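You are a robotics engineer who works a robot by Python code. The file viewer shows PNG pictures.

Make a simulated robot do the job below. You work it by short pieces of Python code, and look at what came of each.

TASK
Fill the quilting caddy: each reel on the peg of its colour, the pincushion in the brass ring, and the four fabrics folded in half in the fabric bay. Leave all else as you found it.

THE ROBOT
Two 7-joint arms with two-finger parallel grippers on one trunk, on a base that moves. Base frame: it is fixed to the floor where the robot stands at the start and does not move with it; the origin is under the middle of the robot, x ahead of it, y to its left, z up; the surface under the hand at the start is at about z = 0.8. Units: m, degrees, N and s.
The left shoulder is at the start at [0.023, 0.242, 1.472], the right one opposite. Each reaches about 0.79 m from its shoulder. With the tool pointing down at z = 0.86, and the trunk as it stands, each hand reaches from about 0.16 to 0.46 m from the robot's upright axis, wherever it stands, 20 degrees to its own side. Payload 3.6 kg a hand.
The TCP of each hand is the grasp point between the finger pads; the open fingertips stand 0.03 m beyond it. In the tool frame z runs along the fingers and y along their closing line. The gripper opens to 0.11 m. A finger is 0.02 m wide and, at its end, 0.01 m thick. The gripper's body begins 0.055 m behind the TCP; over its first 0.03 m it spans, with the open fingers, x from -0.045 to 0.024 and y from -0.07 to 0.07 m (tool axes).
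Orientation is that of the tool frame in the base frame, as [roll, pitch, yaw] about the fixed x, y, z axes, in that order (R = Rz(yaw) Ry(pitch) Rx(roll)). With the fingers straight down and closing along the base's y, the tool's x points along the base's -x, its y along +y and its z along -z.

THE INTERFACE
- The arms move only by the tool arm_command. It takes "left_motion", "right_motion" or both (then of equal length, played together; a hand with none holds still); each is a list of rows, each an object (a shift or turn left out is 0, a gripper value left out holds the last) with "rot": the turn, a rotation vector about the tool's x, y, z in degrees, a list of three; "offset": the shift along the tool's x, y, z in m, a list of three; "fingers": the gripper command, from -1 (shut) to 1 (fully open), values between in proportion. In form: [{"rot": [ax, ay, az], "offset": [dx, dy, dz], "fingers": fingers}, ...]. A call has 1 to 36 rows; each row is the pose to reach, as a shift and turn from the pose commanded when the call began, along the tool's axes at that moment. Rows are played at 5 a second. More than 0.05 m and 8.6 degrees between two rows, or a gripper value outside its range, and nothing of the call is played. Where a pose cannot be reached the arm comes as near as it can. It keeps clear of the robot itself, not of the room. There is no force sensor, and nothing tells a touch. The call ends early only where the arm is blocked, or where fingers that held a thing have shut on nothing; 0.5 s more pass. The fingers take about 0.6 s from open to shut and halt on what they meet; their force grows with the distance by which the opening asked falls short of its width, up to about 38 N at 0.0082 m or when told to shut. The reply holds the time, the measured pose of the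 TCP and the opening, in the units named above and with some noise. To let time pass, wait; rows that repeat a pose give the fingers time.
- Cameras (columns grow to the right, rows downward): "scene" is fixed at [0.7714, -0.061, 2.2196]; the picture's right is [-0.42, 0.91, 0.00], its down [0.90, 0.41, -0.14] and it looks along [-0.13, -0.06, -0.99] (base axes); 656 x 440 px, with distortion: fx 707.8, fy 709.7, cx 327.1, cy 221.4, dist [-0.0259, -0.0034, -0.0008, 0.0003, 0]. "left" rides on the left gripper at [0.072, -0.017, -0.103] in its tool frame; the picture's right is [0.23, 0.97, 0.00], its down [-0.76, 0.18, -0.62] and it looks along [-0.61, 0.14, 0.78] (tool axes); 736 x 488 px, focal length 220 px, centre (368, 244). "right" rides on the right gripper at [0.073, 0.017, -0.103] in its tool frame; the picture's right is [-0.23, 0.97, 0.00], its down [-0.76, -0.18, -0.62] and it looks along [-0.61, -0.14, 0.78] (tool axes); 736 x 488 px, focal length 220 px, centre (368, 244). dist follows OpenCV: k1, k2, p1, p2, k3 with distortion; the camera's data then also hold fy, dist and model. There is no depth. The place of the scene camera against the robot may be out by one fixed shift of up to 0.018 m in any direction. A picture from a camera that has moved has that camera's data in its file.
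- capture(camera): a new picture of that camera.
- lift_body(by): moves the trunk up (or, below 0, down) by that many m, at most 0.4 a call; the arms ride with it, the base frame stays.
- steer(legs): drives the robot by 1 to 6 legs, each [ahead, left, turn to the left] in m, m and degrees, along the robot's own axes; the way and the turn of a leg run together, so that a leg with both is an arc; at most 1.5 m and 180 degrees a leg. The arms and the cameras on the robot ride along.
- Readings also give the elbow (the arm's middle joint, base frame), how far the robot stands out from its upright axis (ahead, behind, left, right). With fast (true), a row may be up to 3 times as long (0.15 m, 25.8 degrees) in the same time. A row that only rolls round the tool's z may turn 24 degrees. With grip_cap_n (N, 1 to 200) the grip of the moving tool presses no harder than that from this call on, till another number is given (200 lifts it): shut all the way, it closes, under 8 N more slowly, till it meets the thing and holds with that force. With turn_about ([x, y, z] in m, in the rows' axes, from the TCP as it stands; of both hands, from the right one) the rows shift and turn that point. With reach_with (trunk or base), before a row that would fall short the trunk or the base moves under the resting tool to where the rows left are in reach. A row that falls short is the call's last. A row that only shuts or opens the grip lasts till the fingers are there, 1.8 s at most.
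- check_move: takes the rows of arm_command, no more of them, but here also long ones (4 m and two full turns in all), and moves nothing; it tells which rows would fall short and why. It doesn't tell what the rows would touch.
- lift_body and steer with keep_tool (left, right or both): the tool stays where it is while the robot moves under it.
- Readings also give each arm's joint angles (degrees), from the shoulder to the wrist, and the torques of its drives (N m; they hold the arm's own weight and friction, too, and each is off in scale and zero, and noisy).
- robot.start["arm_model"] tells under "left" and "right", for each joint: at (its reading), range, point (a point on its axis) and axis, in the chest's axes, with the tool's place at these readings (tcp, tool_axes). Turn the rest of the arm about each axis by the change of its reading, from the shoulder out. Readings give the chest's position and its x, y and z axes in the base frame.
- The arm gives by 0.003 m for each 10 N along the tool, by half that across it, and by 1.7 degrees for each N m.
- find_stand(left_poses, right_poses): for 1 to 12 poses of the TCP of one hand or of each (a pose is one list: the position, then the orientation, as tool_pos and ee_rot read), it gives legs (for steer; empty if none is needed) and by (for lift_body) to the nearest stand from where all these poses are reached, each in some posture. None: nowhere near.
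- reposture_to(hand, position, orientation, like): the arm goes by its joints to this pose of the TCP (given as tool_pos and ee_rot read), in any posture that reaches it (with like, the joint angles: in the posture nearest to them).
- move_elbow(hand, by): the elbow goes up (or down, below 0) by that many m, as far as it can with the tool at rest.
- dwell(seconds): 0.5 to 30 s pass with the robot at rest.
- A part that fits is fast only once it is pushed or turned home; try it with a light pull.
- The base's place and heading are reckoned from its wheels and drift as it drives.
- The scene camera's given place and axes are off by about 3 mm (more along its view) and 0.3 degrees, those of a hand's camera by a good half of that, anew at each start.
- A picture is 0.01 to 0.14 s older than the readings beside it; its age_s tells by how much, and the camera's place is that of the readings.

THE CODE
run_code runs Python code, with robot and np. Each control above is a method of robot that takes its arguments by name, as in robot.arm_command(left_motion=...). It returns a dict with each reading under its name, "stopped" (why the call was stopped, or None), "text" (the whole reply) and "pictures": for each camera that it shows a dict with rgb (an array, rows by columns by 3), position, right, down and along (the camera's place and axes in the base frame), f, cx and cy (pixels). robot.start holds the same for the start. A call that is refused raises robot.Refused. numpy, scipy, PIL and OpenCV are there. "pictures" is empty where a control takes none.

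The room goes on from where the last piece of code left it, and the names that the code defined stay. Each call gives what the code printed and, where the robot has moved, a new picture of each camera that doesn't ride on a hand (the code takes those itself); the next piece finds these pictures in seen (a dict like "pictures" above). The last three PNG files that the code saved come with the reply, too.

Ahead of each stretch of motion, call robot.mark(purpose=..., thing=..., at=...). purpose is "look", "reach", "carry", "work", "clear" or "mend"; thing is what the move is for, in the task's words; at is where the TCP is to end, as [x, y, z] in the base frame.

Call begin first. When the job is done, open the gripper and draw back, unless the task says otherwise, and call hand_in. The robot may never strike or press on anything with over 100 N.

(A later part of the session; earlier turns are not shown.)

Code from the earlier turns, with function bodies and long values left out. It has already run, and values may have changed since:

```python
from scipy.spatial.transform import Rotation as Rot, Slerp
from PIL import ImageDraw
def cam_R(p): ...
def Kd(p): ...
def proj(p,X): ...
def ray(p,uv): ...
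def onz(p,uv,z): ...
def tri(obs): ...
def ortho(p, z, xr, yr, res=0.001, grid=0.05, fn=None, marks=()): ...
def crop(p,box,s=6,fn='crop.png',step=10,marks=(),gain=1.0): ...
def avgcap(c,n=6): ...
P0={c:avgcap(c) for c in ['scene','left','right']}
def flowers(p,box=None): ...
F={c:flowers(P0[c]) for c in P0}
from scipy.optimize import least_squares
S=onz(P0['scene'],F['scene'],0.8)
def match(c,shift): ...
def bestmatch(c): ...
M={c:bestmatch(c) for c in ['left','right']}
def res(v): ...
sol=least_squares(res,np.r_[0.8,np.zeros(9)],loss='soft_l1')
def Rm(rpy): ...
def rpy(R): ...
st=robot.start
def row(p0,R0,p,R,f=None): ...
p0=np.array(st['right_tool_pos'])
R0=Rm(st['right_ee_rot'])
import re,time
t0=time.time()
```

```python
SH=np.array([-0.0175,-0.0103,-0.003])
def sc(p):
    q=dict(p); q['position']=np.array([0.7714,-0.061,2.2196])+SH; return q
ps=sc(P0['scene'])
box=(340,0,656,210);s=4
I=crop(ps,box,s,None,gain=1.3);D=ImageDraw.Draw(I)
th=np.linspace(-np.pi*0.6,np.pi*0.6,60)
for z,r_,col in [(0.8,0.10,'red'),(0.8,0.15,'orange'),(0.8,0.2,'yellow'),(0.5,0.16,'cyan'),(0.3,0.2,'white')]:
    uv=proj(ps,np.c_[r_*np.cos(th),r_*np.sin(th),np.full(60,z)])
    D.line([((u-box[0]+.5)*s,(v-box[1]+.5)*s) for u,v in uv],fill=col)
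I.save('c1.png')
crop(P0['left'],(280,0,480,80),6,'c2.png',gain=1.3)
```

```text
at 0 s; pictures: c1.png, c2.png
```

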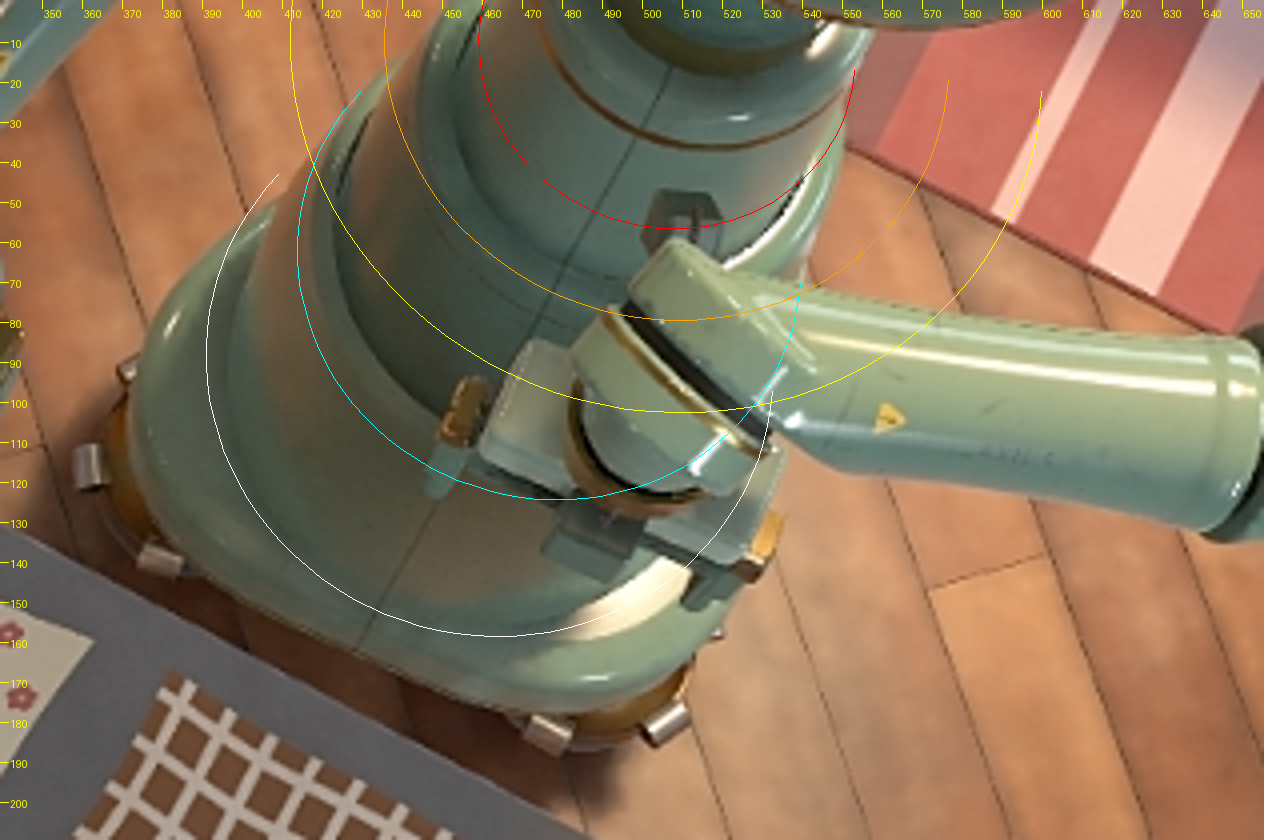

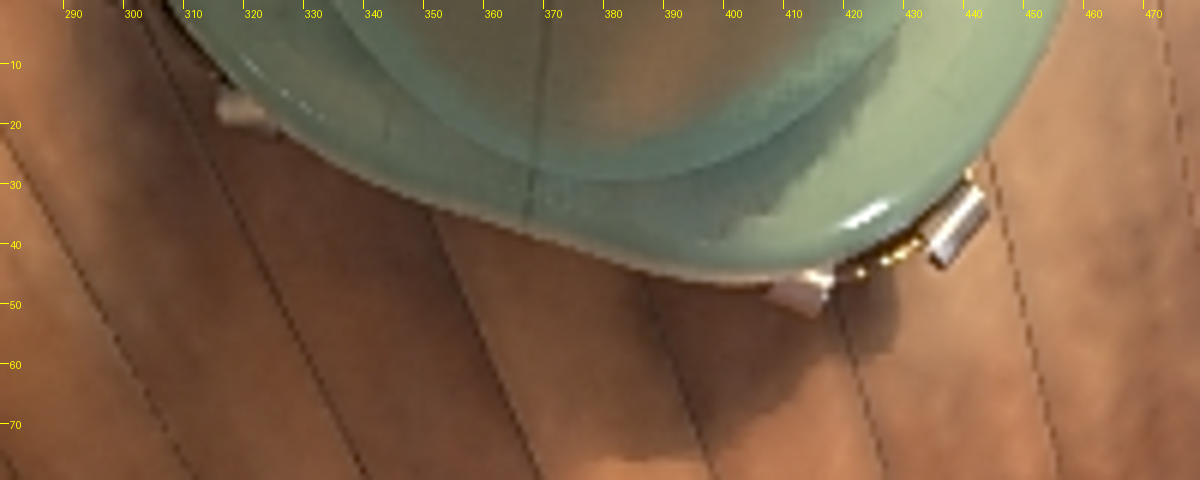

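```python
r=robot.capture(camera='left'); print(r.keys())
for i in range(4):
    r=robot.capture(camera='left'); p=r['pictures']['left']; print(p['position'],p['along'],p['right'],r.get('left_tool_pos'),r.get('left_ee_rot'))
AM=robot.start['arm_model']
def fk(h,q,full=False):
    m=AM[h];T=np.eye(4);pts=[];axs=[]
    for i in range(7):
        a=np.array(m['axis'][i]);a=a/np.linalg.norm(a);pt=np.array(m['point'][i])
        pts.append(T[:3,:3]@pt+T[:3,3]);axs.append(T[:3,:3]@a)
        R=Rot.from_rotvec(a*np.radians(q[i]-m['at'][i])).as_matrix()
        Ti=np.eye(4);Ti[:3,:3]=R;Ti[:3,3]=pt-R@pt;T=T@Ti
    p=T[:3,:3]@np.array(m['tcp'])+T[:3,3];R=T[:3,:3]@np.array(m['tool_axes']).T
    return (p,R,np.array(pts),np.array(axs)) if full else (p,R)
for h in ['left','right']:
    p,R=fk(h,st[h+'_joint angles']);C=np.array(st['chest axes']).T
    print(h,C@p+st['chest position'],rpy(C@R))
# reel tops in the scene picture
def darkc(p,uv,rad=4):
    g=p['rgb'].astype(float).mean(2);u,v=int(round(uv[0])),int(round(uv[1]))
    w=g[v-rad:v+rad+1,u-rad:u+rad+1];yy,xx=np.mgrid[-rad:rad+1,-rad:rad+1]
    msk=(xx**2+yy**2)<=rad*rad
    bg=np.percentile(w[msk],75);W=np.clip(bg*0.9-w,0,None)*msk
    return np.array([u+(W*xx).sum()/W.sum(),v+(W*yy).sum()/W.sum()])
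RU={'yellow':(172.5,244),'purple':(202,257.5),'blue':(135,328.5),'A':(287,300),'B':(306.5,371.5),'C':(299,398),'D':(220,396),'green':(504.5,232)}
RU={k:darkc(P0['scene'],v) for k,v in RU.items()}
for k,v in RU.items(): print(k,v.round(2),onz(ps,v,0.842)[0].round(4))
g=darkc(P0['left'],(431,221));print(g,tri([(ps,RU['green']),(P0['left'],g)]))
for n,a,b in [('yellow',(417.7,400.8),(617.5,315.8)),('orange',(448.5,417.6),(653,312.5))]:
    print(n,tri([(ps,a),(P0['right'],b)]))
print('tips',tri([(ps,(450.5,419.3)),(P0['right'],(669.5,326.5))]),tri([(ps,(482.5,436.3)),(P0['right'],(708.5,323))]))
```

```text
dict_keys(['stopped', 'text', 'taken', 'pictures'])
[0.2712 0.0151 1.1625] [ 0.6074  0.137  -0.7825] [-0.225   0.9744 -0.004 ] None None
[0.2712 0.0151 1.1625] [ 0.6074  0.137  -0.7825] [-0.225   0.9744 -0.004 ] None None
[0.2712 0.0151 1.1625] [ 0.6074  0.137  -0.7825] [-0.225   0.9744 -0.004 ] None None
[0.2712 0.0151 1.1625] [ 0.6074  0.137  -0.7825] [-0.225   0.9744 -0.004 ] None None
left [0.34388509 0.03080573 1.05852498] [-1.79752713e+02  1.06038733e-01  1.79783065e+02]
right [ 0.37560193 -0.28414923  0.98391263] [ 179.58428564   -0.32536859 -179.94655109]
yellow [172.6  244.37] [ 0.7393 -0.4108  0.842 ]
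purple [202.22 257.61] [ 0.7382 -0.3466  0.842 ]
blue [135.29 328.83] [ 0.9157 -0.4035  0.842 ]
A [287.41 300.37] [ 0.7435 -0.1605  0.842 ]
B [306.66 371.88] [ 0.8508 -0.0697  0.842 ]
C [299.26 398.39] [ 0.9014 -0.0616  0.842 ]
D [220.02 396.4 ] [ 0.9612 -0.1999  0.842 ]
green [504.65 231.82] [0.4449 0.1698 0.842 ]
[431.4098925 221.2984056] (array([0.44585628, 0.16773263, 0.84262643]), [array([-1.1, -0. ]), array([1.2, 0. ])])
yellow (array([0.81140797, 0.14889097, 0.82210254]), [array([ 0.9, -0.2]), array([-1. ,  0.3])])
orange (array([0.81555558, 0.2152696 , 0.82217249]), [array([ 0.8, -0.2]), array([-1.1,  0.3])])
tips (array([0.81507465, 0.21382025, 0.85392858]), [array([ 1.1, -0.3]), array([-1.5,  0.4])]) (array([0.81873924, 0.28034394, 0.85396196]), [array([ 0.9, -0.3]), array([-1.4,  0.3])])
at 0 s; pictures: none, as the robot has not moved
```

```python
RD=np.diag([-1.,1,-1])
def ori(az=0,tilt=0,roll=0):
    return Rot.from_euler('z',az,degrees=True).as_matrix()@Rot.from_euler('y',-tilt,degrees=True).as_matrix()@RD@Rot.from_euler('z',roll,degrees=True).as_matrix()
def fw(w): return float(np.clip(w/0.055-1,-1,1))
class G: pass
G.st=robot.start; G.f={'left':1.0,'right':1.0}; G.cmd={}; G.log=[]
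def pose(h): return np.array(G.st[h+'_tool_pos']),Rm(G.st[h+'_ee_rot'])
def upd(r,show=True):
    G.st=r; G.log.append({k:v for k,v in r.items() if k not in('pictures','text')})
    if show:
        print('t',r['t'],'stopped',r['stopped'],'base',r['robot x, y, heading'],'chest',r['chest position'])
        for h in ['left','right']:
            print(' ',h,r[h+'_tool_pos'],r[h+'_ee_rot'],'w',r[h+'_gripper_width'],'q',r[h+'_joint angles'],'el',r[h+'_elbow'])
        extra=[l for l in r['text'].split('\n') if not re.match(r'(t:|left_|right_|trunk travel|robot x|stands out|chest |at \d)',l)]
        if extra: print('  ',extra)
    return r
def W(p,R=None,w=None,r=0.04,v=1.0): return dict(p=np.array(p,float),R=R,w=w,r=r,v=v)
def dense(p0,R0,f0,wps):
    P=[p0];Rs=[R0];Fs=[f0];V=[1];B=[0]
    for w in wps:
        P.append(w['p']);Rs.append(Rs[-1] if w['R'] is None else w['R']);Fs.append(Fs[-1] if w['w'] is None else fw(w['w']));V.append(w['v']);B.append(w['r'])
    P=np.array(P);n=len(P)-1;L=np.linalg.norm(np.diff(P,axis=0),axis=1)
    s=np.linspace(0,n,n*200+1);i=np.minimum(s.astype(int),n-1);u=s-i
    X=P[i]+(P[i+1]-P[i])*u[:,None]
    for k in range(1,n):
        if L[k-1]<1e-6 or L[k]<1e-6 or B[k]<=0: continue
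        a=min(B[k]/L[k-1],0.5 if k>1 else 0.9);b=min(B[k]/L[k],0.5 if k<n-1 else 0.9)
        if k==1 and n>2: a=min(B[k]/L[k-1],0.9)
        A=P[k]-(P[k]-P[k-1])*a;Bq=P[k]+(P[k+1]-P[k])*b
        m=(s>=k-a)&(s<=k+b);t=np.where(s[m]<=k,0.5*(s[m]-(k-a))/a,0.5+0.5*(s[m]-k)/b)[:,None]
        X[m]=(1-t)**2*A+2*t*(1-t)*P[k]+t**2*Bq
    RR=Slerp(np.arange(n+1),Rot.from_matrix(np.array(Rs)))(s)
    Ff=np.interp(s,np.arange(n+1),Fs);Vv=np.array(V)[i+1]
    dp=np.linalg.norm(np.diff(X,axis=0),axis=1);dr=np.degrees((RR[:-1].inv()*RR[1:]).magnitude())
    dt=np.maximum(np.maximum(dp/0.046,dr/7.8)/Vv[1:],np.abs(np.diff(Ff))/0.8)+1e-9
    return X,RR,Ff,np.r_[0,np.cumsum(dt)]
def sample(D,n,ramp=1.5):
    X,RR,Ff,T=D;t=np.arange(1,n+1.);a=min(ramp,n/2.)
    v=1/(n-a);u=np.where(t<a,0.5*v*t*t/a,np.where(t>n-a,1-0.5*v*(n-t)**2/a,v*(t-a/2)))
    tt=np.clip(u,0,1)*T[-1];k=np.interp(tt,T,np.arange(len(T)))
    Xs=np.stack([np.interp(k,np.arange(len(T)),X[:,j]) for j in range(3)],1)
    Rr=Slerp(np.arange(len(T)),RR)(k).as_matrix();Fq=np.interp(k,np.arange(len(T)),Ff)
    return Xs,Rr,Fq
def plan(left=None,right=None,n=None,use_cmd=False,ramp=1.5):
    Ds={};base={}
    for h,w in (('left',left),('right',right)):
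        if w:
            base[h]=G.cmd[h] if use_cmd else pose(h)
            Ds[h]=dense(*base[h],G.f[h],w)
    N=max(2,max(int(np.ceil(D[3][-1]+ramp)) for D in Ds.values()),n or 0)
    out={};ends={};tr={}
    for h,D in Ds.items():
        Xs,Rr,Fq=sample(D,N,ramp)
        out[h+'_motion']=[row(*base[h],x,R,f) for x,R,f in zip(Xs,Rr,Fq)]
        ends[h]=(Xs[-1],Rr[-1],Fq[-1]);tr[h]=(Xs,Rr,Fq)
    G.tr=tr
    return out,ends
def chk(left=None,right=None,**k):
    out,e=plan(left,right,**k);r=robot.check_move(**out);print(len(list(out.values())[0]),'rows:',r['text']);return r
def go(left=None,right=None,n=None,use_cmd=False,ramp=1.5,tail=None,show=True,check=True,**kw):
    out,ends=plan(left,right,n,use_cmd,ramp)
    if tail:
        for h in ends:
            for w in tail:
                d=dict(out[h+'_motion'][-1]);
                if w is not None and (not isinstance(w,dict) or h in w):
                    d['fingers']=fw(w[h] if isinstance(w,dict) else w)
                out[h+'_motion'].append(d)
            ends[h]=(ends[h][0],ends[h][1],out[h+'_motion'][-1]['fingers'])
    if check and 'reach_with' not in kw:
        t=robot.check_move(**out)['text']
        if 'fall short' in t and 'no row' not in t.lower(): raise RuntimeError('CHECK: '+t)
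    r=robot.arm_command(**out,**kw)
    for h,(x,R,f) in ends.items(): G.cmd[h]=(x,R);G.f[h]=float(f)
    return upd(r,show)
def mark(purpose,thing,at): robot.mark(purpose=purpose,thing=thing,at=[round(float(a),4) for a in at])
def cap(c,n=4): return avgcap(c,n)
def show(p,fn,s=2,marks=(),gain=1.15): return crop(p,(0,0,p['rgb'].shape[1],p['rgb'].shape[0]),s,fn,step=50,marks=marks,gain=gain)
def ik(h,p,R,q0,chest=None,C=None,elbow_w=0.0):
    chest=np.array(G.st['chest position']) if chest is None else chest
    C=np.array(G.st['chest axes']).T if C is None else C
    pc=C.T@(np.array(p)-chest);Rc=C.T@R;lo,hi=np.array(AM[h]['range']).T
    def f(q):
        a,b=fk(h,q);return np.r_[(a-pc)*100,Rot.from_matrix(Rc.T@b).as_rotvec()*30,(q-np.array(q0))*0.0005]
    s=least_squares(f,np.clip(q0,lo+3.1,hi-3.1),bounds=(lo+3,hi-3))
    e=f(s.x);el=C@fk(h,s.x,True)[2][3]+chest
    return s.x.round(1),round(np.linalg.norm(e[:3])/100,4),round(np.degrees(np.linalg.norm(e[3:6])/30),1),el.round(3)
Rg=ori(-10,20)
print(ori(0,20)[:,2])
chk(left=[W([0.425,0.172,0.92],Rg,0.06),W([0.44,0.168,0.85])])
for az in [-30,-10,10]:
    print(az,ik('left',[0.44,0.168,0.85],ori(az,20),st['left_joint angles']))
```

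```text
[ 0.34202014  0.         -0.93969262]
8 rows: every row is in reach
-30 (array([ 39.4,  18.5, -89.4,  47.2,  59.4, -32.2,  25.2]), np.float64(0.0), np.float64(0.0), array([0.215, 0.313, 1.235]))
-10 (array([ 39.1,  17.2, -90.3,  48.9,  45.8, -38.6,  60.8]), np.float64(0.0), np.float64(0.0), array([0.214, 0.306, 1.233]))
10 (array([ 38.4,  14.1, -88.4,  47.1,  41.3, -47.5,  86.4]), np.float64(0.0), np.float64(0.0), array([0.214, 0.289, 1.228]))
at 0 s; pictures: scene
```

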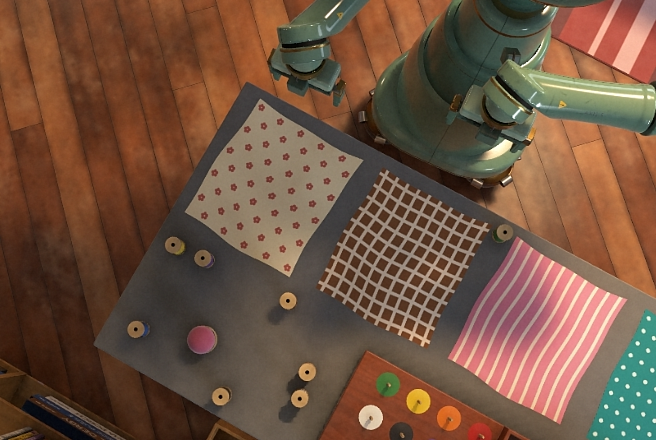

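```python
Rg=ori(-10,20); green=np.array([0.4457,0.1680,0.842])
def gpos(top,R,dz=-0.002):
    # TCP such that the fingers' centre line crosses the reel's axis 12 mm under its top
    z=R[:,2]; c=np.array([top[0],top[1],top[2]-0.012]); s=(0.012+dz)/(-z[2])
    return c-z*s
pg=gpos(green,Rg)
mark('reach','green reel',pg)
go(left=[W(pg-Rg[:,2]*0.065,Rg,0.06)])
L1=cap('left');S1=sc(cap('scene'))
show(L1,'a.png',marks=proj(L1,[green]))
```

```text
t 1.9 stopped None base [-0.0037, -0.0025, 0.0] chest [0.0033, -0.0002, 1.4723]
  left [0.4204, 0.1729, 0.901] [180.0, 20.1, 169.9] w 0.0598 q [32.4, 27.5, -75.3, 72.7, 41.2, -56.5, 64.9] el [0.1829, 0.3611, 1.2299]
  right [0.3762, -0.2837, 0.983] [179.5, -0.4, -179.9] w 0.1102 q [9.0, -6.6, 15.2, 90.1, 130.9, 119.8, 123.9] el [0.0969, -0.2131, 1.1691]
   ["left joints allow a turn about the tool's z of: [290.0, -150.0]"]
at 2 s; pictures: scene, a.png
```

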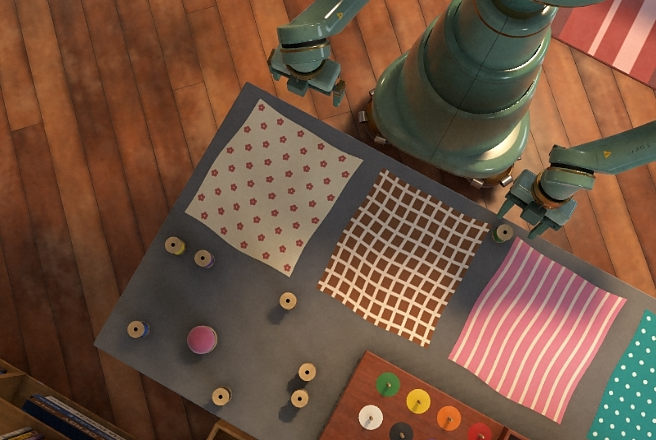

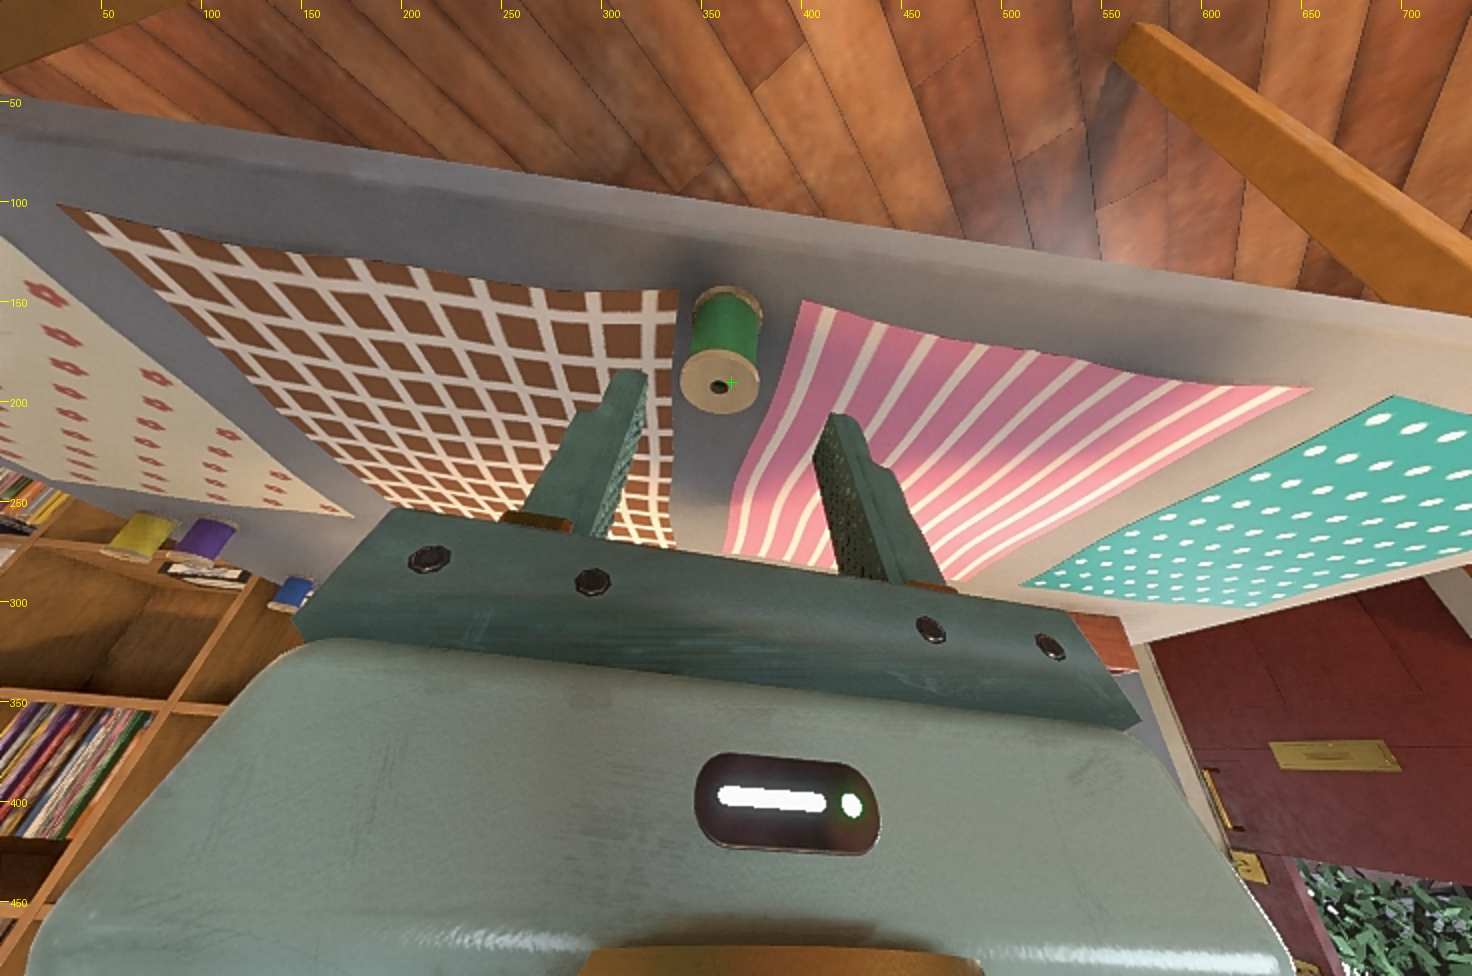

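```python
from scipy.ndimage import map_coordinates, gaussian_filter
def circ(c,r,th,n=None):
    if n is None: e1,e2=np.array([1.,0,0]),np.array([0,1.,0])
    else:
        e1=np.array([1.,0,0]);e1=e1-n*(e1@n);e1/=np.linalg.norm(e1);e2=np.cross(n,e1)
    return np.array(c)+r*(np.cos(th)[:,None]*e1+np.sin(th)[:,None]*e2)
def edges(p,uv,nrm,rng=4,sig=0.6,minG=4):
    a=p.get('_f')
    if a is None: a=p['_f']=gaussian_filter(p['rgb'].astype(float),(sig,sig,0))
    t=np.arange(-rng-1,rng+1.01,0.25);Pn=uv[:,None,:]+t[None,:,None]*nrm[:,None,:]
    val=np.stack([map_coordinates(a[...,k],[Pn[...,1],Pn[...,0]],order=3,mode='nearest') for k in range(3)],-1)
    g=np.linalg.norm(val[:,4:]-val[:,:-4],axis=2);tt=t[2:-2]
    gw=g*np.exp(-0.5*(tt/(rng*1.2))**2)
    j=np.clip(gw.argmax(1),1,len(tt)-2);i=np.arange(len(uv))
    a0,a1,a2=g[i,j-1],g[i,j],g[i,j+1];den=a0-2*a1+a2
    off=np.clip(np.where(den<-1e-9,0.5*(a0-a2)/np.where(den<-1e-9,den,-1),0),-1,1)
    d=tt[j]+off*0.25
    H,Wd=p['rgb'].shape[:2]
    ok=(a1>minG)&(np.abs(d)<rng)&(uv[:,0]>2)&(uv[:,0]<Wd-3)&(uv[:,1]>2)&(uv[:,1]<H-3)
    return uv+d[:,None]*nrm,ok
def curve_pts(p,fn,th):
    uv=proj(p,fn(th));tg=proj(p,fn(th+1e-3))-uv;tg/=np.linalg.norm(tg,axis=1,keepdims=True)
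    return uv,np.c_[tg[:,1],-tg[:,0]]
def fitcurves(model,x0,prior=None,rngs=(5,3,2,1.5),fs=0.4):
    # model(x) -> list of (picture, fn(theta)->3D pts, thetas)
    x=np.array(x0,float)
    for rg in rngs:
        E=[]
        for p,fn,th in model(x):
            uv,n=curve_pts(p,fn,th);e,ok=edges(p,uv,n,rg);E.append((e,n,ok))
        def f(x):
            o=[((proj(p,fn(th))-e)*n).sum(1)[ok] for (p,fn,th),(e,n,ok) in zip(model(x),E)]
            if prior is not None: o.append(prior(x))
            return np.concatenate(o)
        s=least_squares(f,x,loss='cauchy',f_scale=fs,x_scale=0.001);x=s.x
    G.E=E
    return x,np.median(np.abs(s.fun))
def drawfit(p,curves,fn,pad=25,s=None,pts=None):
    U=np.concatenate([proj(p,c) for c in curves]);U=U[np.isfinite(U[:,0])]
    H,Wd=p['rgb'].shape[:2]
    box=(max(0,int(U[:,0].min())-pad),max(0,int(U[:,1].min())-pad),min(Wd,int(U[:,0].max())+pad),min(H,int(U[:,1].max())+pad))
    s=s or int(max(2,min(10,900//(box[2]-box[0]),750//(box[3]-box[1]))))
    I=crop(p,box,s,None,gain=1.25);D=ImageDraw.Draw(I)
    for u,v in U:
        c=(u-box[0]+.5)*s;r=(v-box[1]+.5)*s;D.ellipse([c-1,r-1,c+1,r+1],fill=(0,255,255))
    if fn: I.save(fn)
    return I
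TH=np.linspace(0,2*np.pi,48,endpoint=False)
g1=darkc(L1,(358.7,192),6);print(g1,onz(L1,g1,0.842))
x0=np.r_[onz(L1,g1,0.842)[0],0.0165]
x,e=fitcurves(lambda x:[(L1,lambda t:circ([x[0],x[1],0.842],x[3],t),TH)],x0,prior=lambda x:[(x[2]-0.842)*1e3]);print(x.round(4),e)
xs,e=fitcurves(lambda x:[(S1,lambda t:circ([x[0],x[1],0.842],x[2],t),TH)],[0.7435,-0.1605,0.0165],rngs=(2,1.5));print('scene radius',xs.round(4),e)
drawfit(L1,[circ([x[0],x[1],z],x[3],TH) for z in (0.842,0.800)]+[circ([x[0],x[1],0.842],0.0035,TH[::4])],'a.png')
crop(L1,(500,280,620,360),8,'b.png',gain=1.2)
```

```text
[359.2380907  193.11656822] [[0.4489293  0.16313991 0.842     ]]
[0.4473 0.1632 0.842  0.0176] 0.397934130661148
scene radius [ 0.7433 -0.1603  0.0161] 0.06688167562075241
at 2 s; pictures: a.png, b.png
```

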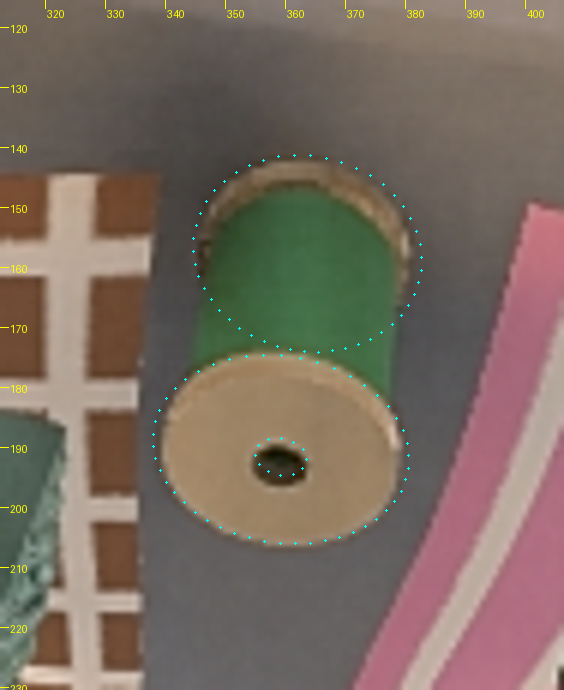

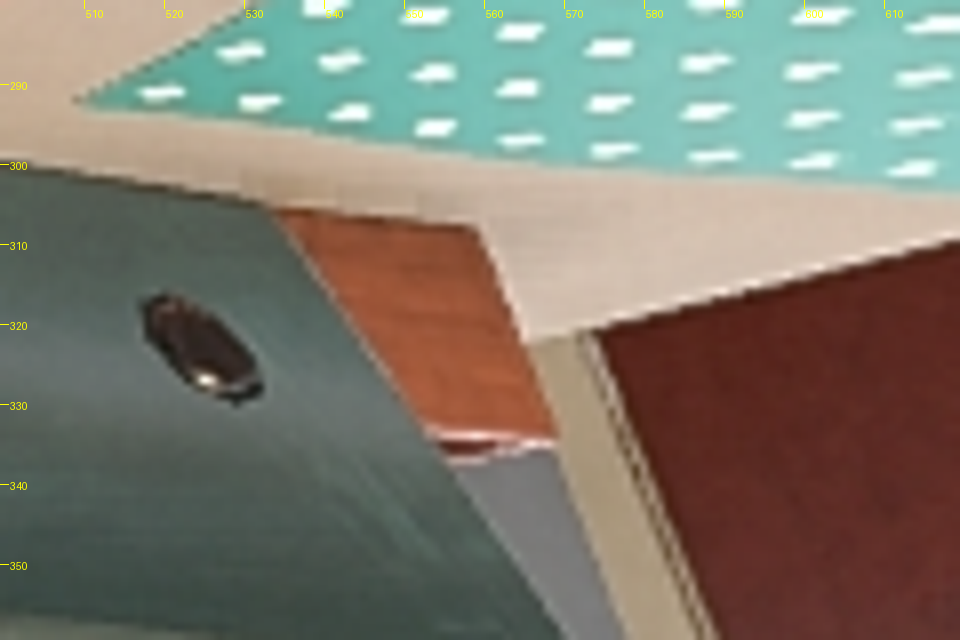

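```python
RR_=0.016
def reel_curves(p,c,H=0.042,tf=0.003,rh=0.004,n=None,held=False,R=RR_):
    nn=np.array([0,0,1.]) if n is None else n
    d=np.array(p['position'])-c;a=np.arctan2(d[1],d[0]);c=np.array(c)
    w=0.75 if held else 1.3
    return [(p,lambda t:circ(c,R,t,n),a+np.pi+np.linspace(-w,w,20)),
            (p,lambda t:circ(c-nn*tf,R,t,n),a+np.linspace(-w,w,20)),
            (p,lambda t:circ(c,rh,t,n),TH[::3]),
            (p,lambda t:circ(c-nn*H,R,t,n),a+np.linspace(-w,w,20))]
x,e=fitcurves(lambda x:reel_curves(L1,x[:3],x[3],x[4],x[5]),[0.4489,0.1631,0.842,0.042,0.003,0.004],rngs=(2.5,2,1.5,1.5));print(x.round(4),e)
drawfit(L1,[fn(t) for p,fn,t in reel_curves(L1,x[:3],*x[3:])],'a.png')
print(onz(L1,[[559,308]],0.80), onz(L1,[[509,292]],0.801), onz(L1,[[697,197]],0.801))
```

```text
[0.4464 0.1633 0.8447 0.0402 0.0042 0.0037] 0.0839450501048936
[[0.80004859 0.61764504 0.8       ]] [[0.72992985 0.46264719 0.801     ]] [[0.45772169 0.48316829 0.801     ]]
at 2 s; pictures: a.png
```

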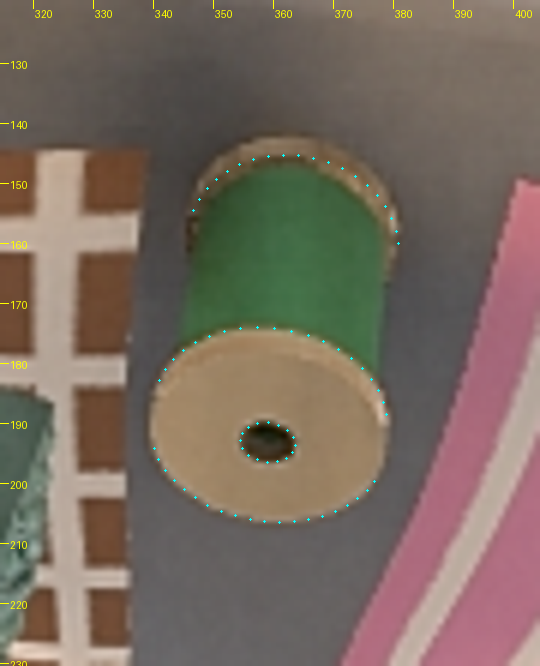

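```python
green=np.array([0.4464,0.1633,0.8447])
pg=gpos(green,Rg,-0.004)
mark('reach','green reel',pg)
go(left=[W(pg-Rg[:,2]*0.04,Rg,0.054,r=0.02),W(pg,Rg,0.05,v=0.6)],tail=[0.0],grip_cap_n=12)
L2=cap('left')
show(L2,'a.png',marks=proj(L2,[green]))
x,e=fitcurves(lambda x:reel_curves(L2,x[:3],x[3],0.004,0.00375,held=True),list(green)+[0.0445],rngs=(3,2,1.5,1.5));print(x.round(4),e)
drawfit(L2,[fn(t) for p,fn,t in reel_curves(L2,x[:3],x[3],0.004,0.00375,held=True)],'b.png')
```

```text
t 4.9 stopped None base [-0.0037, -0.0025, 0.0] chest [0.0035, -0.0, 1.4723]
  left [0.4435, 0.1632, 0.8407] [-179.8, 19.8, 170.3] w 0.0313 q [34.2, 13.4, -77.0, 42.8, 42.8, -39.3, 50.7] el [0.2011, 0.2861, 1.2179]
  right [0.3763, -0.2835, 0.983] [179.5, -0.4, -179.9] w 0.1102 q [9.0, -6.6, 15.2, 90.1, 130.9, 119.8, 123.9] el [0.0969, -0.2131, 1.1691]
   ["left joints allow a turn about the tool's z of: [260.0, -160.0]"]
[0.4459 0.1634 0.8451 0.0443] 0.1146110847981749
at 5 s; pictures: scene, a.png, b.png
```

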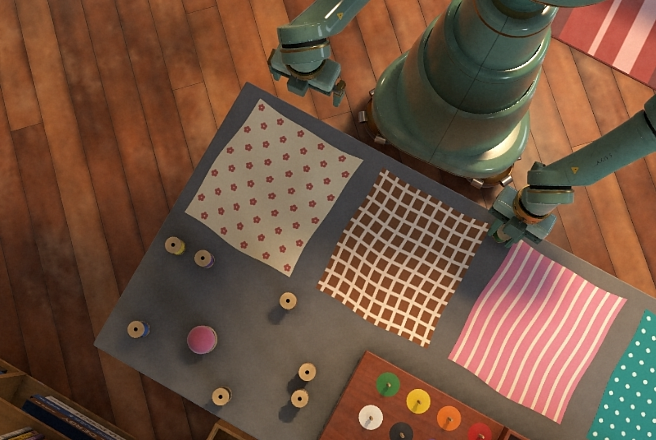

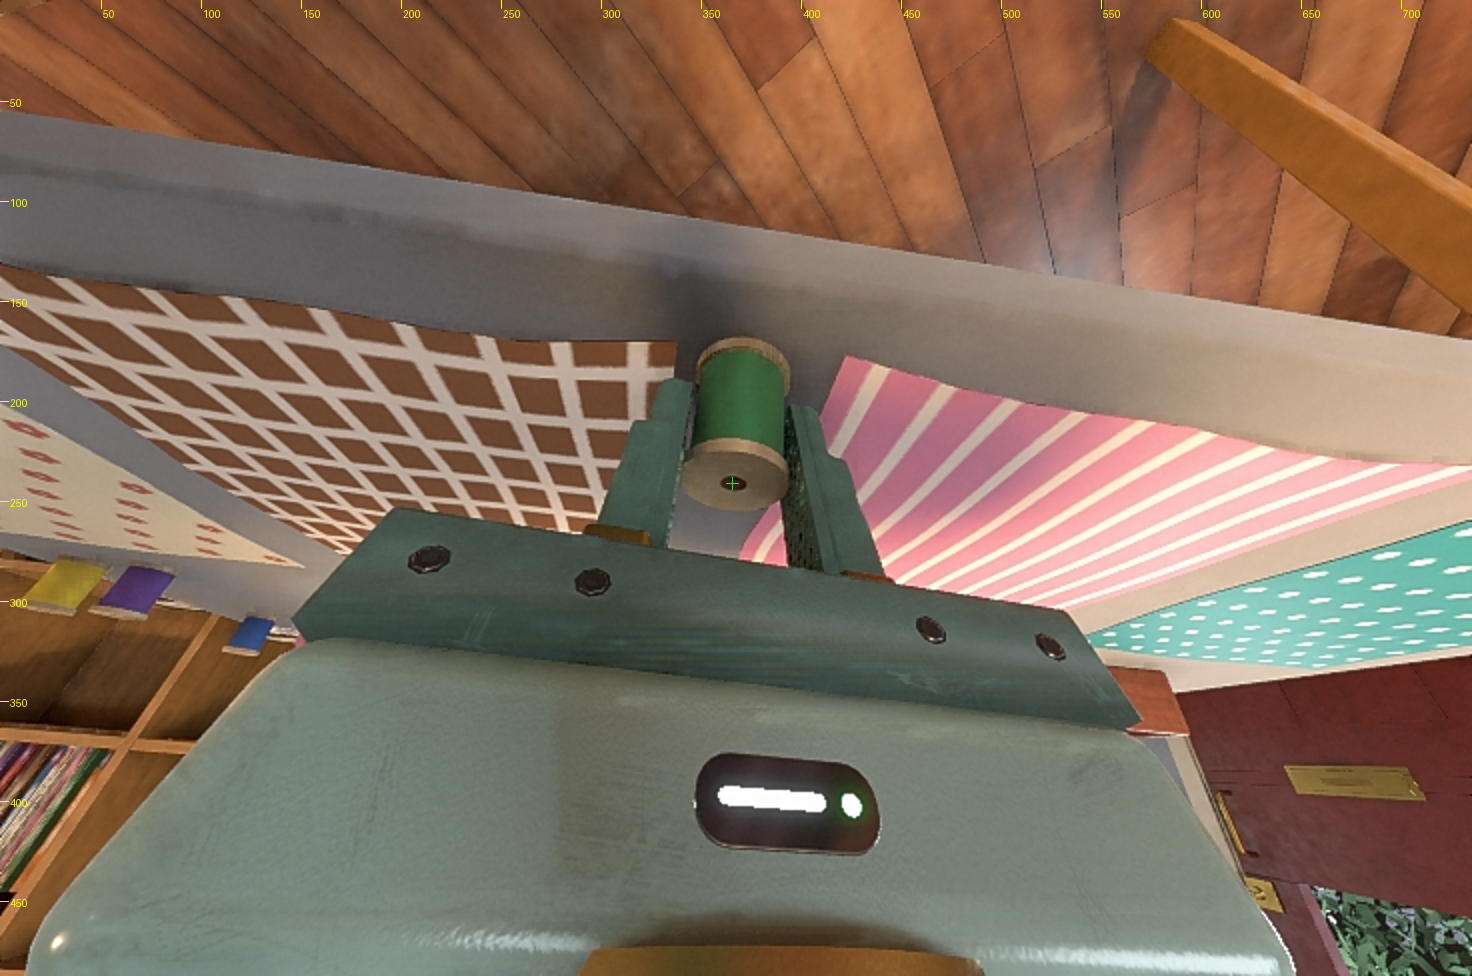

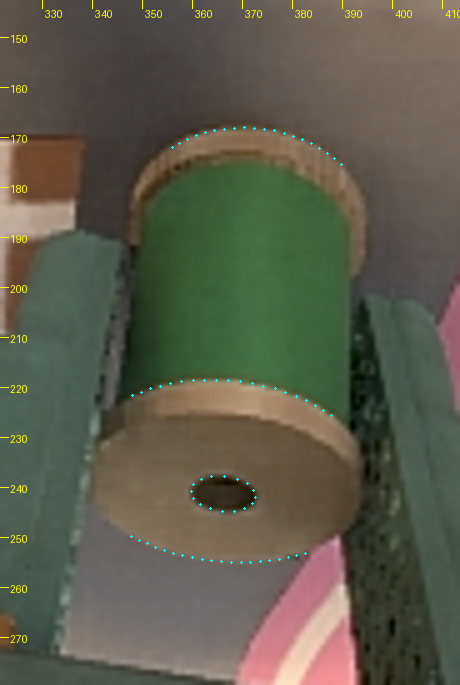

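```python
def in_cam(p,X): return cam_R(p)@(np.array(X)-p['position'])
def from_cam(p,Y): return cam_R(p).T@np.array(Y)+p['position']
G.held={'left':(in_cam(L2,x[:3]),cam_R(L2)@np.array([0,0,1.]))}
mark('carry','green reel',[0.46,0.13,0.98])
go(left=[W(pg+[0,0,0.07],r=0.04),W([0.46,0.13,0.98],ori(-25,20))],right=[W([0.36,-0.42,0.99],ori(-25,15),0.06)])
r=upd(robot.lift_body(by=-0.3,keep_tool='both'))
print(r['chest axes'],r['stands out'],r['trunk travel left (down, up)'])
S2=sc(cap('scene'));R2=cap('right');L3=cap('left')
show(S2,'a.png');show(R2,'b.png');show(L3,'c.png')
```

```text
t 6.5 stopped None base [-0.0037, -0.0025, 0.0] chest [0.0035, -0.0001, 1.4721]
  left [0.4594, 0.1296, 0.9807] [180.0, 20.0, 154.9] w 0.0313 q [43.0, 27.8, -77.5, 80.1, 56.4, -65.1, 51.7] el [0.223, 0.3619, 1.2631]
  right [0.3596, -0.4199, 0.9905] [179.9, 15.2, 155.0] w 0.0601 q [6.8, -5.6, 36.4, 96.0, 144.4, 99.6, 137.4] el [0.0801, -0.228, 1.1652]
   ["left joints allow a turn about the tool's z of: [260.0, -160.0]", "right joints allow a turn about the tool's z of: [0.0, -330.0]"]
t 11.0 stopped None base [-0.0037, -0.0025, 0.0] chest [0.0448, -0.0, 1.2148]
  left [0.4592, 0.1291, 0.9806] [179.7, 20.1, 154.8] w 0.0313 q [71.5, 40.5, -70.6, 120.3, 92.9, -107.0, 82.6] el [0.2993, 0.4231, 1.111]
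  right [0.3595, -0.4202, 0.9915] [-180.0, 15.0, 155.0] w 0.0601 q [7.1, 47.1, 17.7, 132.0, 155.7, 163.8, 149.0] el [0.092, -0.4759, 1.0069]
   ['right hand out of reach, approached as far as the arm can: row 1']
[[0.9923, 0.0, -0.1238], [0.0, 1.0, 0.0001], [0.1238, -0.0001, 0.9923]] [0.49, 0.27, 0.49, 0.55] [-0.327, 0.436]
at 11 s; pictures: scene, a.png, b.png, c.png
```

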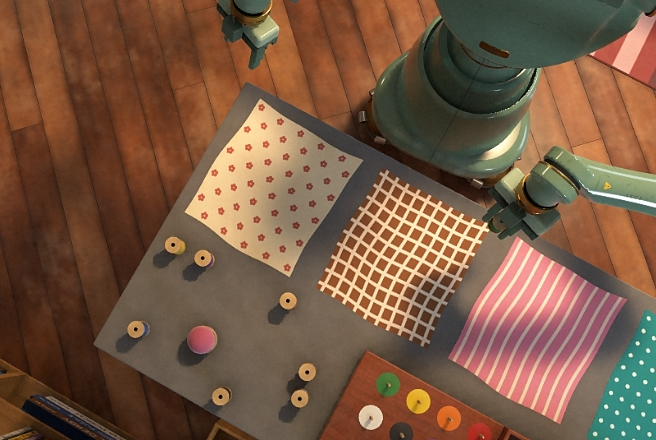

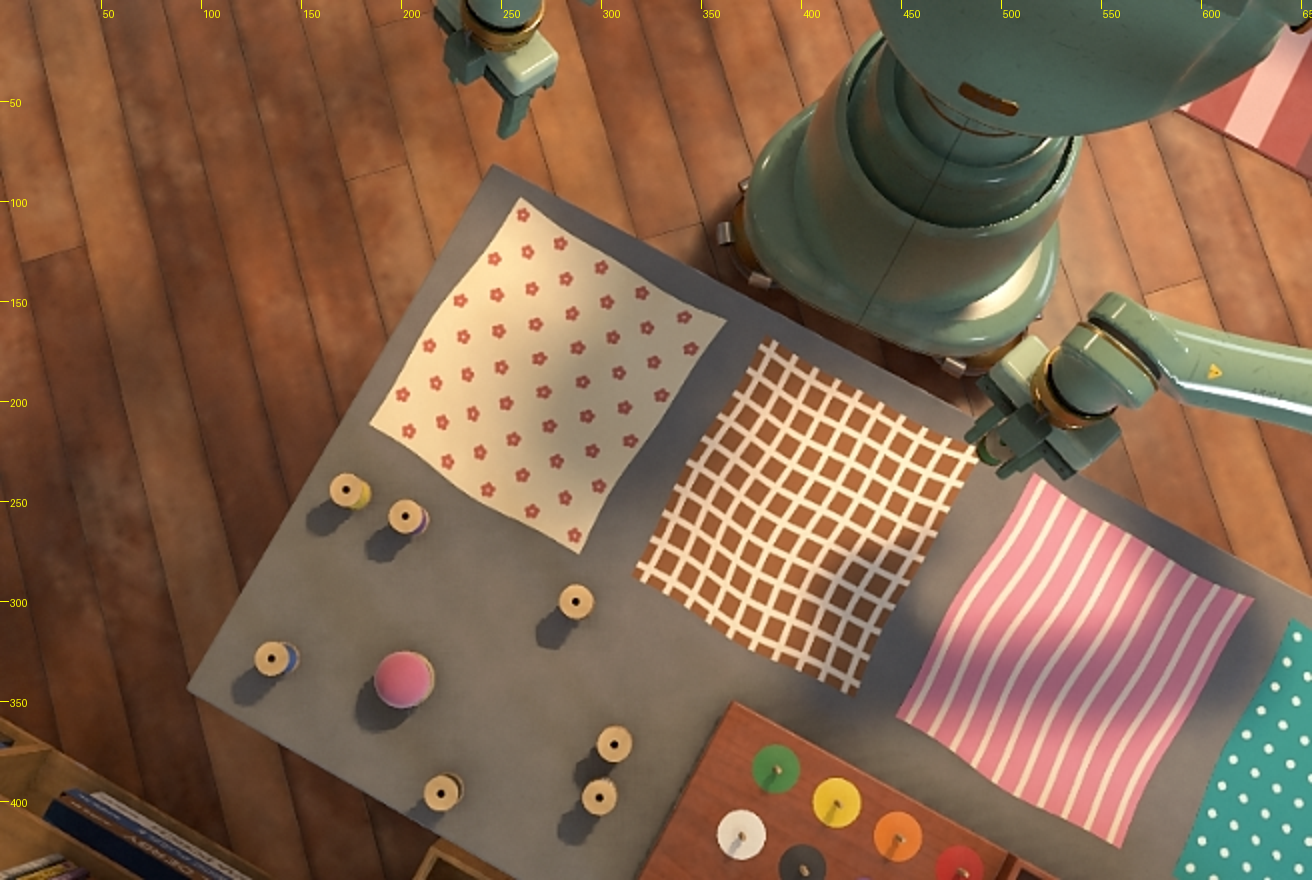

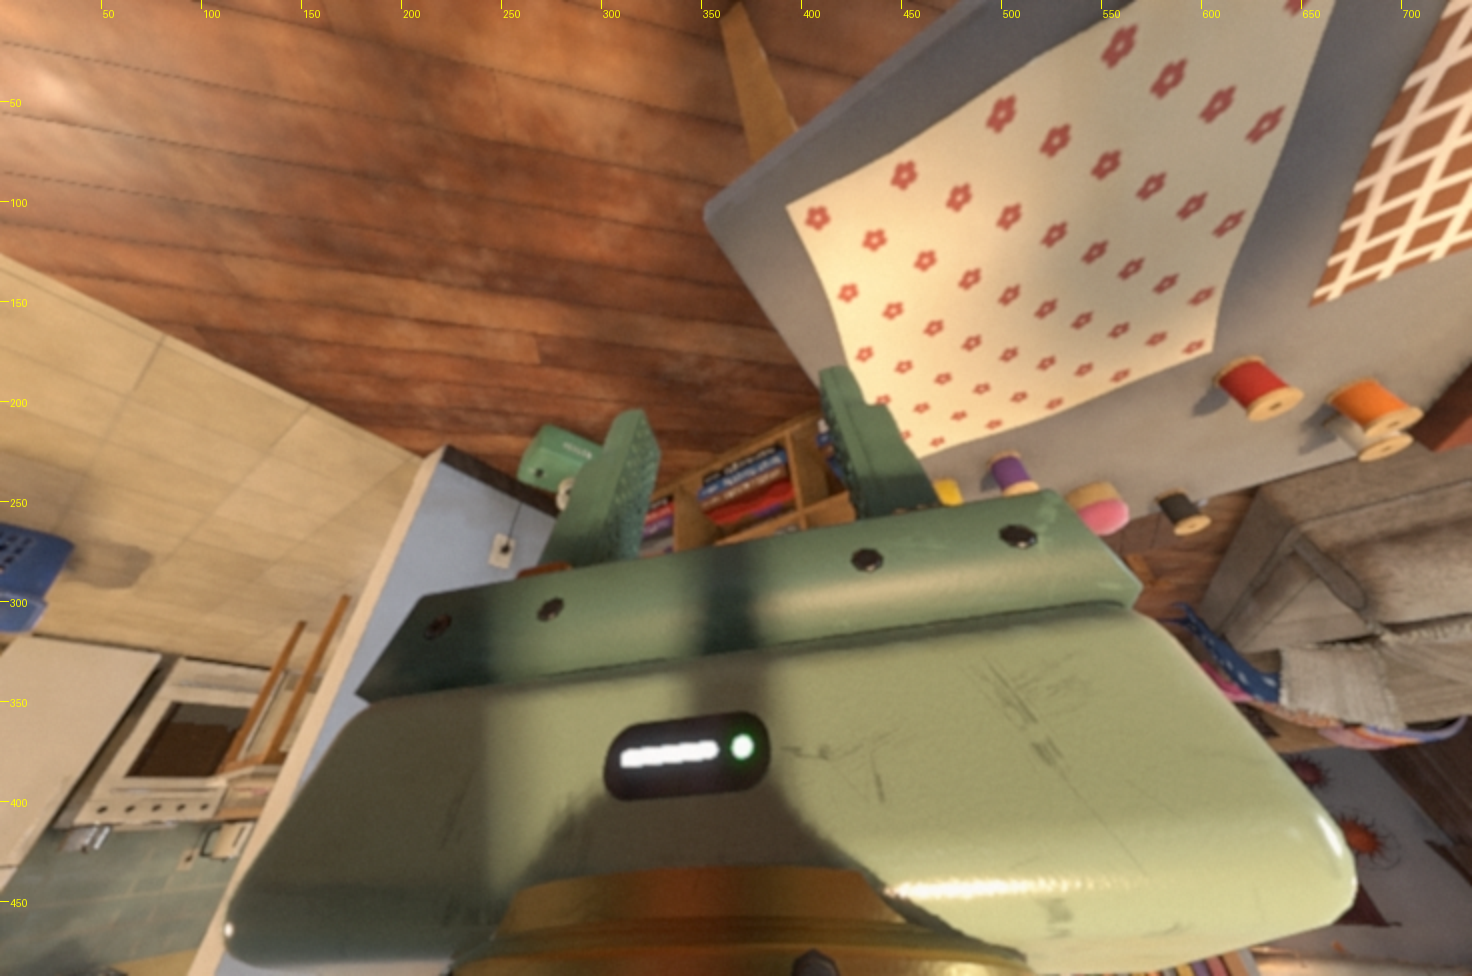

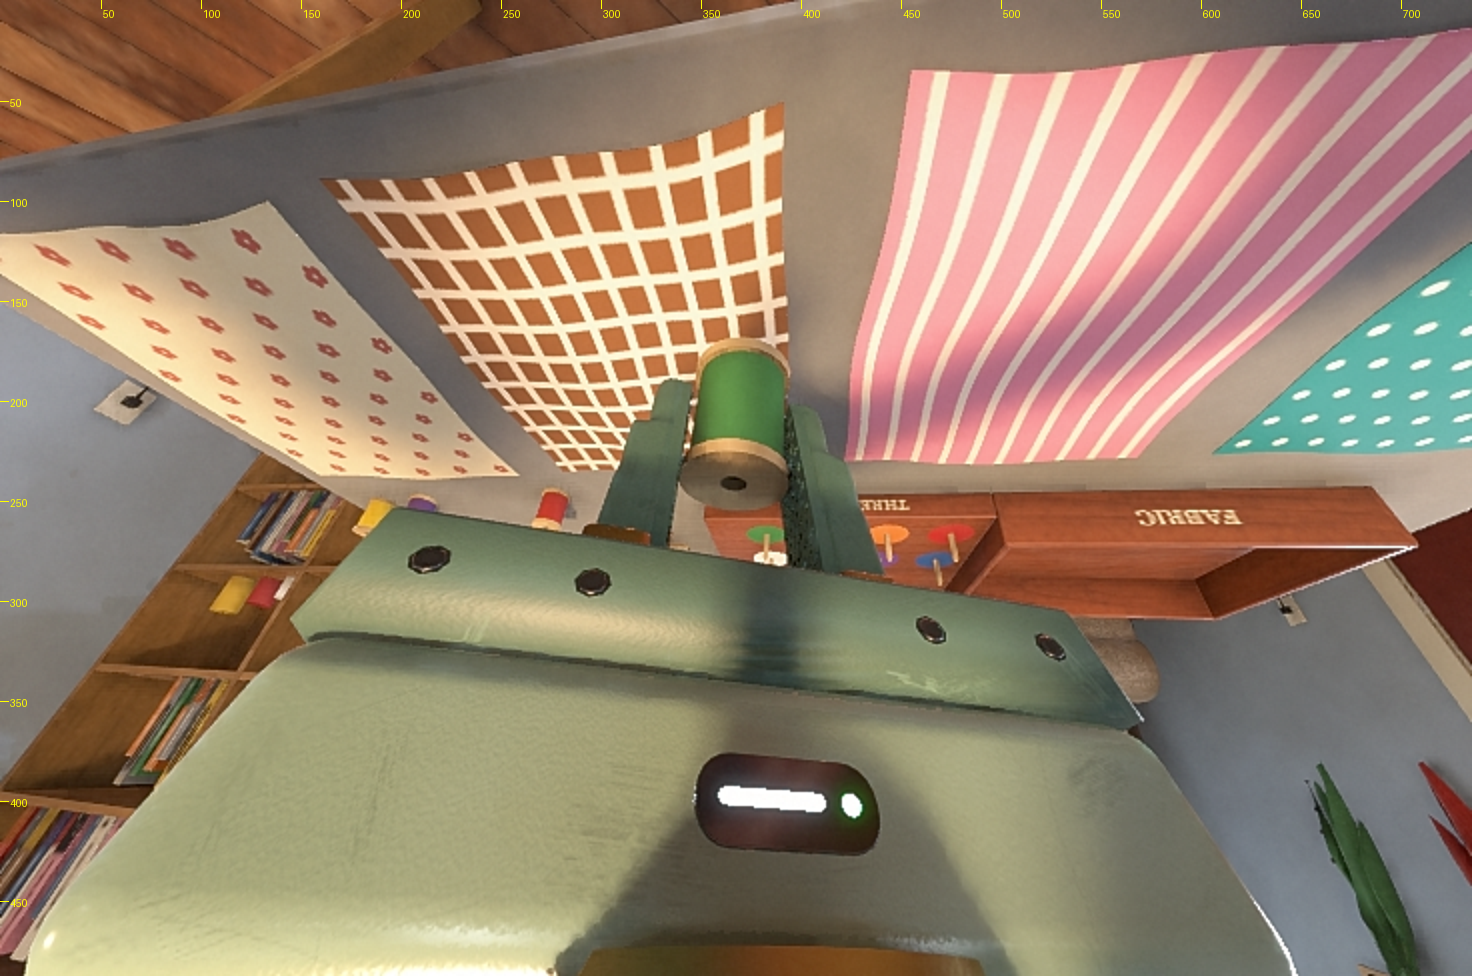

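```python
sil=[(439,5),(444,22),(455,38),(470,51),(490,62),(515,68),(540,68),(570,62),(595,52),(620,36)]
for z in [0.8,1.0]: print(z,onz(S2,sil,z)[:,:2].round(3).tolist())
edge=onz(S2,[(246,82),(400,160),(530,228),(650,293)],0.8);print(edge.round(3))
print('bay front bottom',onz(L3,[(496,246),(685,243.5)],0.8).round(3))
for z in [0.85,0.86,0.87]: print(z,onz(L3,[(504,272),(708,273),(607,309),(474,311)],z).round(3).tolist())
crop(L3,(410,230,736,330),4,'a.png',gain=1.2)
crop(R2,(470,160,736,280),5,'b.png',gain=1.2)
```

```text
0.8 [[0.047, -0.136], [0.077, -0.111], [0.1, -0.076], [0.113, -0.036], [0.118, 0.012], [0.108, 0.064], [0.086, 0.112], [0.047, 0.164], [0.004, 0.204], [-0.052, 0.24]]
1.0 [[0.146, -0.126], [0.173, -0.105], [0.192, -0.075], [0.204, -0.041], [0.207, -0.0], [0.199, 0.045], [0.18, 0.086], [0.147, 0.131], [0.11, 0.165], [0.062, 0.196]]
[[ 0.371 -0.434  0.8  ]
 [ 0.389 -0.075  0.8  ]
 [ 0.407  0.221  0.8  ]
 [ 0.427  0.491  0.8  ]]
bay front bottom [[0.788 0.313 0.8  ]
 [0.812 0.63  0.8  ]]
0.85 [[0.806, 0.321, 0.85], [0.832, 0.649, 0.85], [1.053, 0.626, 0.85], [1.085, 0.311, 0.85]]
0.86 [[0.784, 0.313, 0.86], [0.808, 0.625, 0.86], [1.018, 0.603, 0.86], [1.049, 0.304, 0.86]]
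0.87 [[0.762, 0.305, 0.87], [0.785, 0.601, 0.87], [0.984, 0.58, 0.87], [1.014, 0.296, 0.87]]
at 11 s; pictures: a.png, b.png
```

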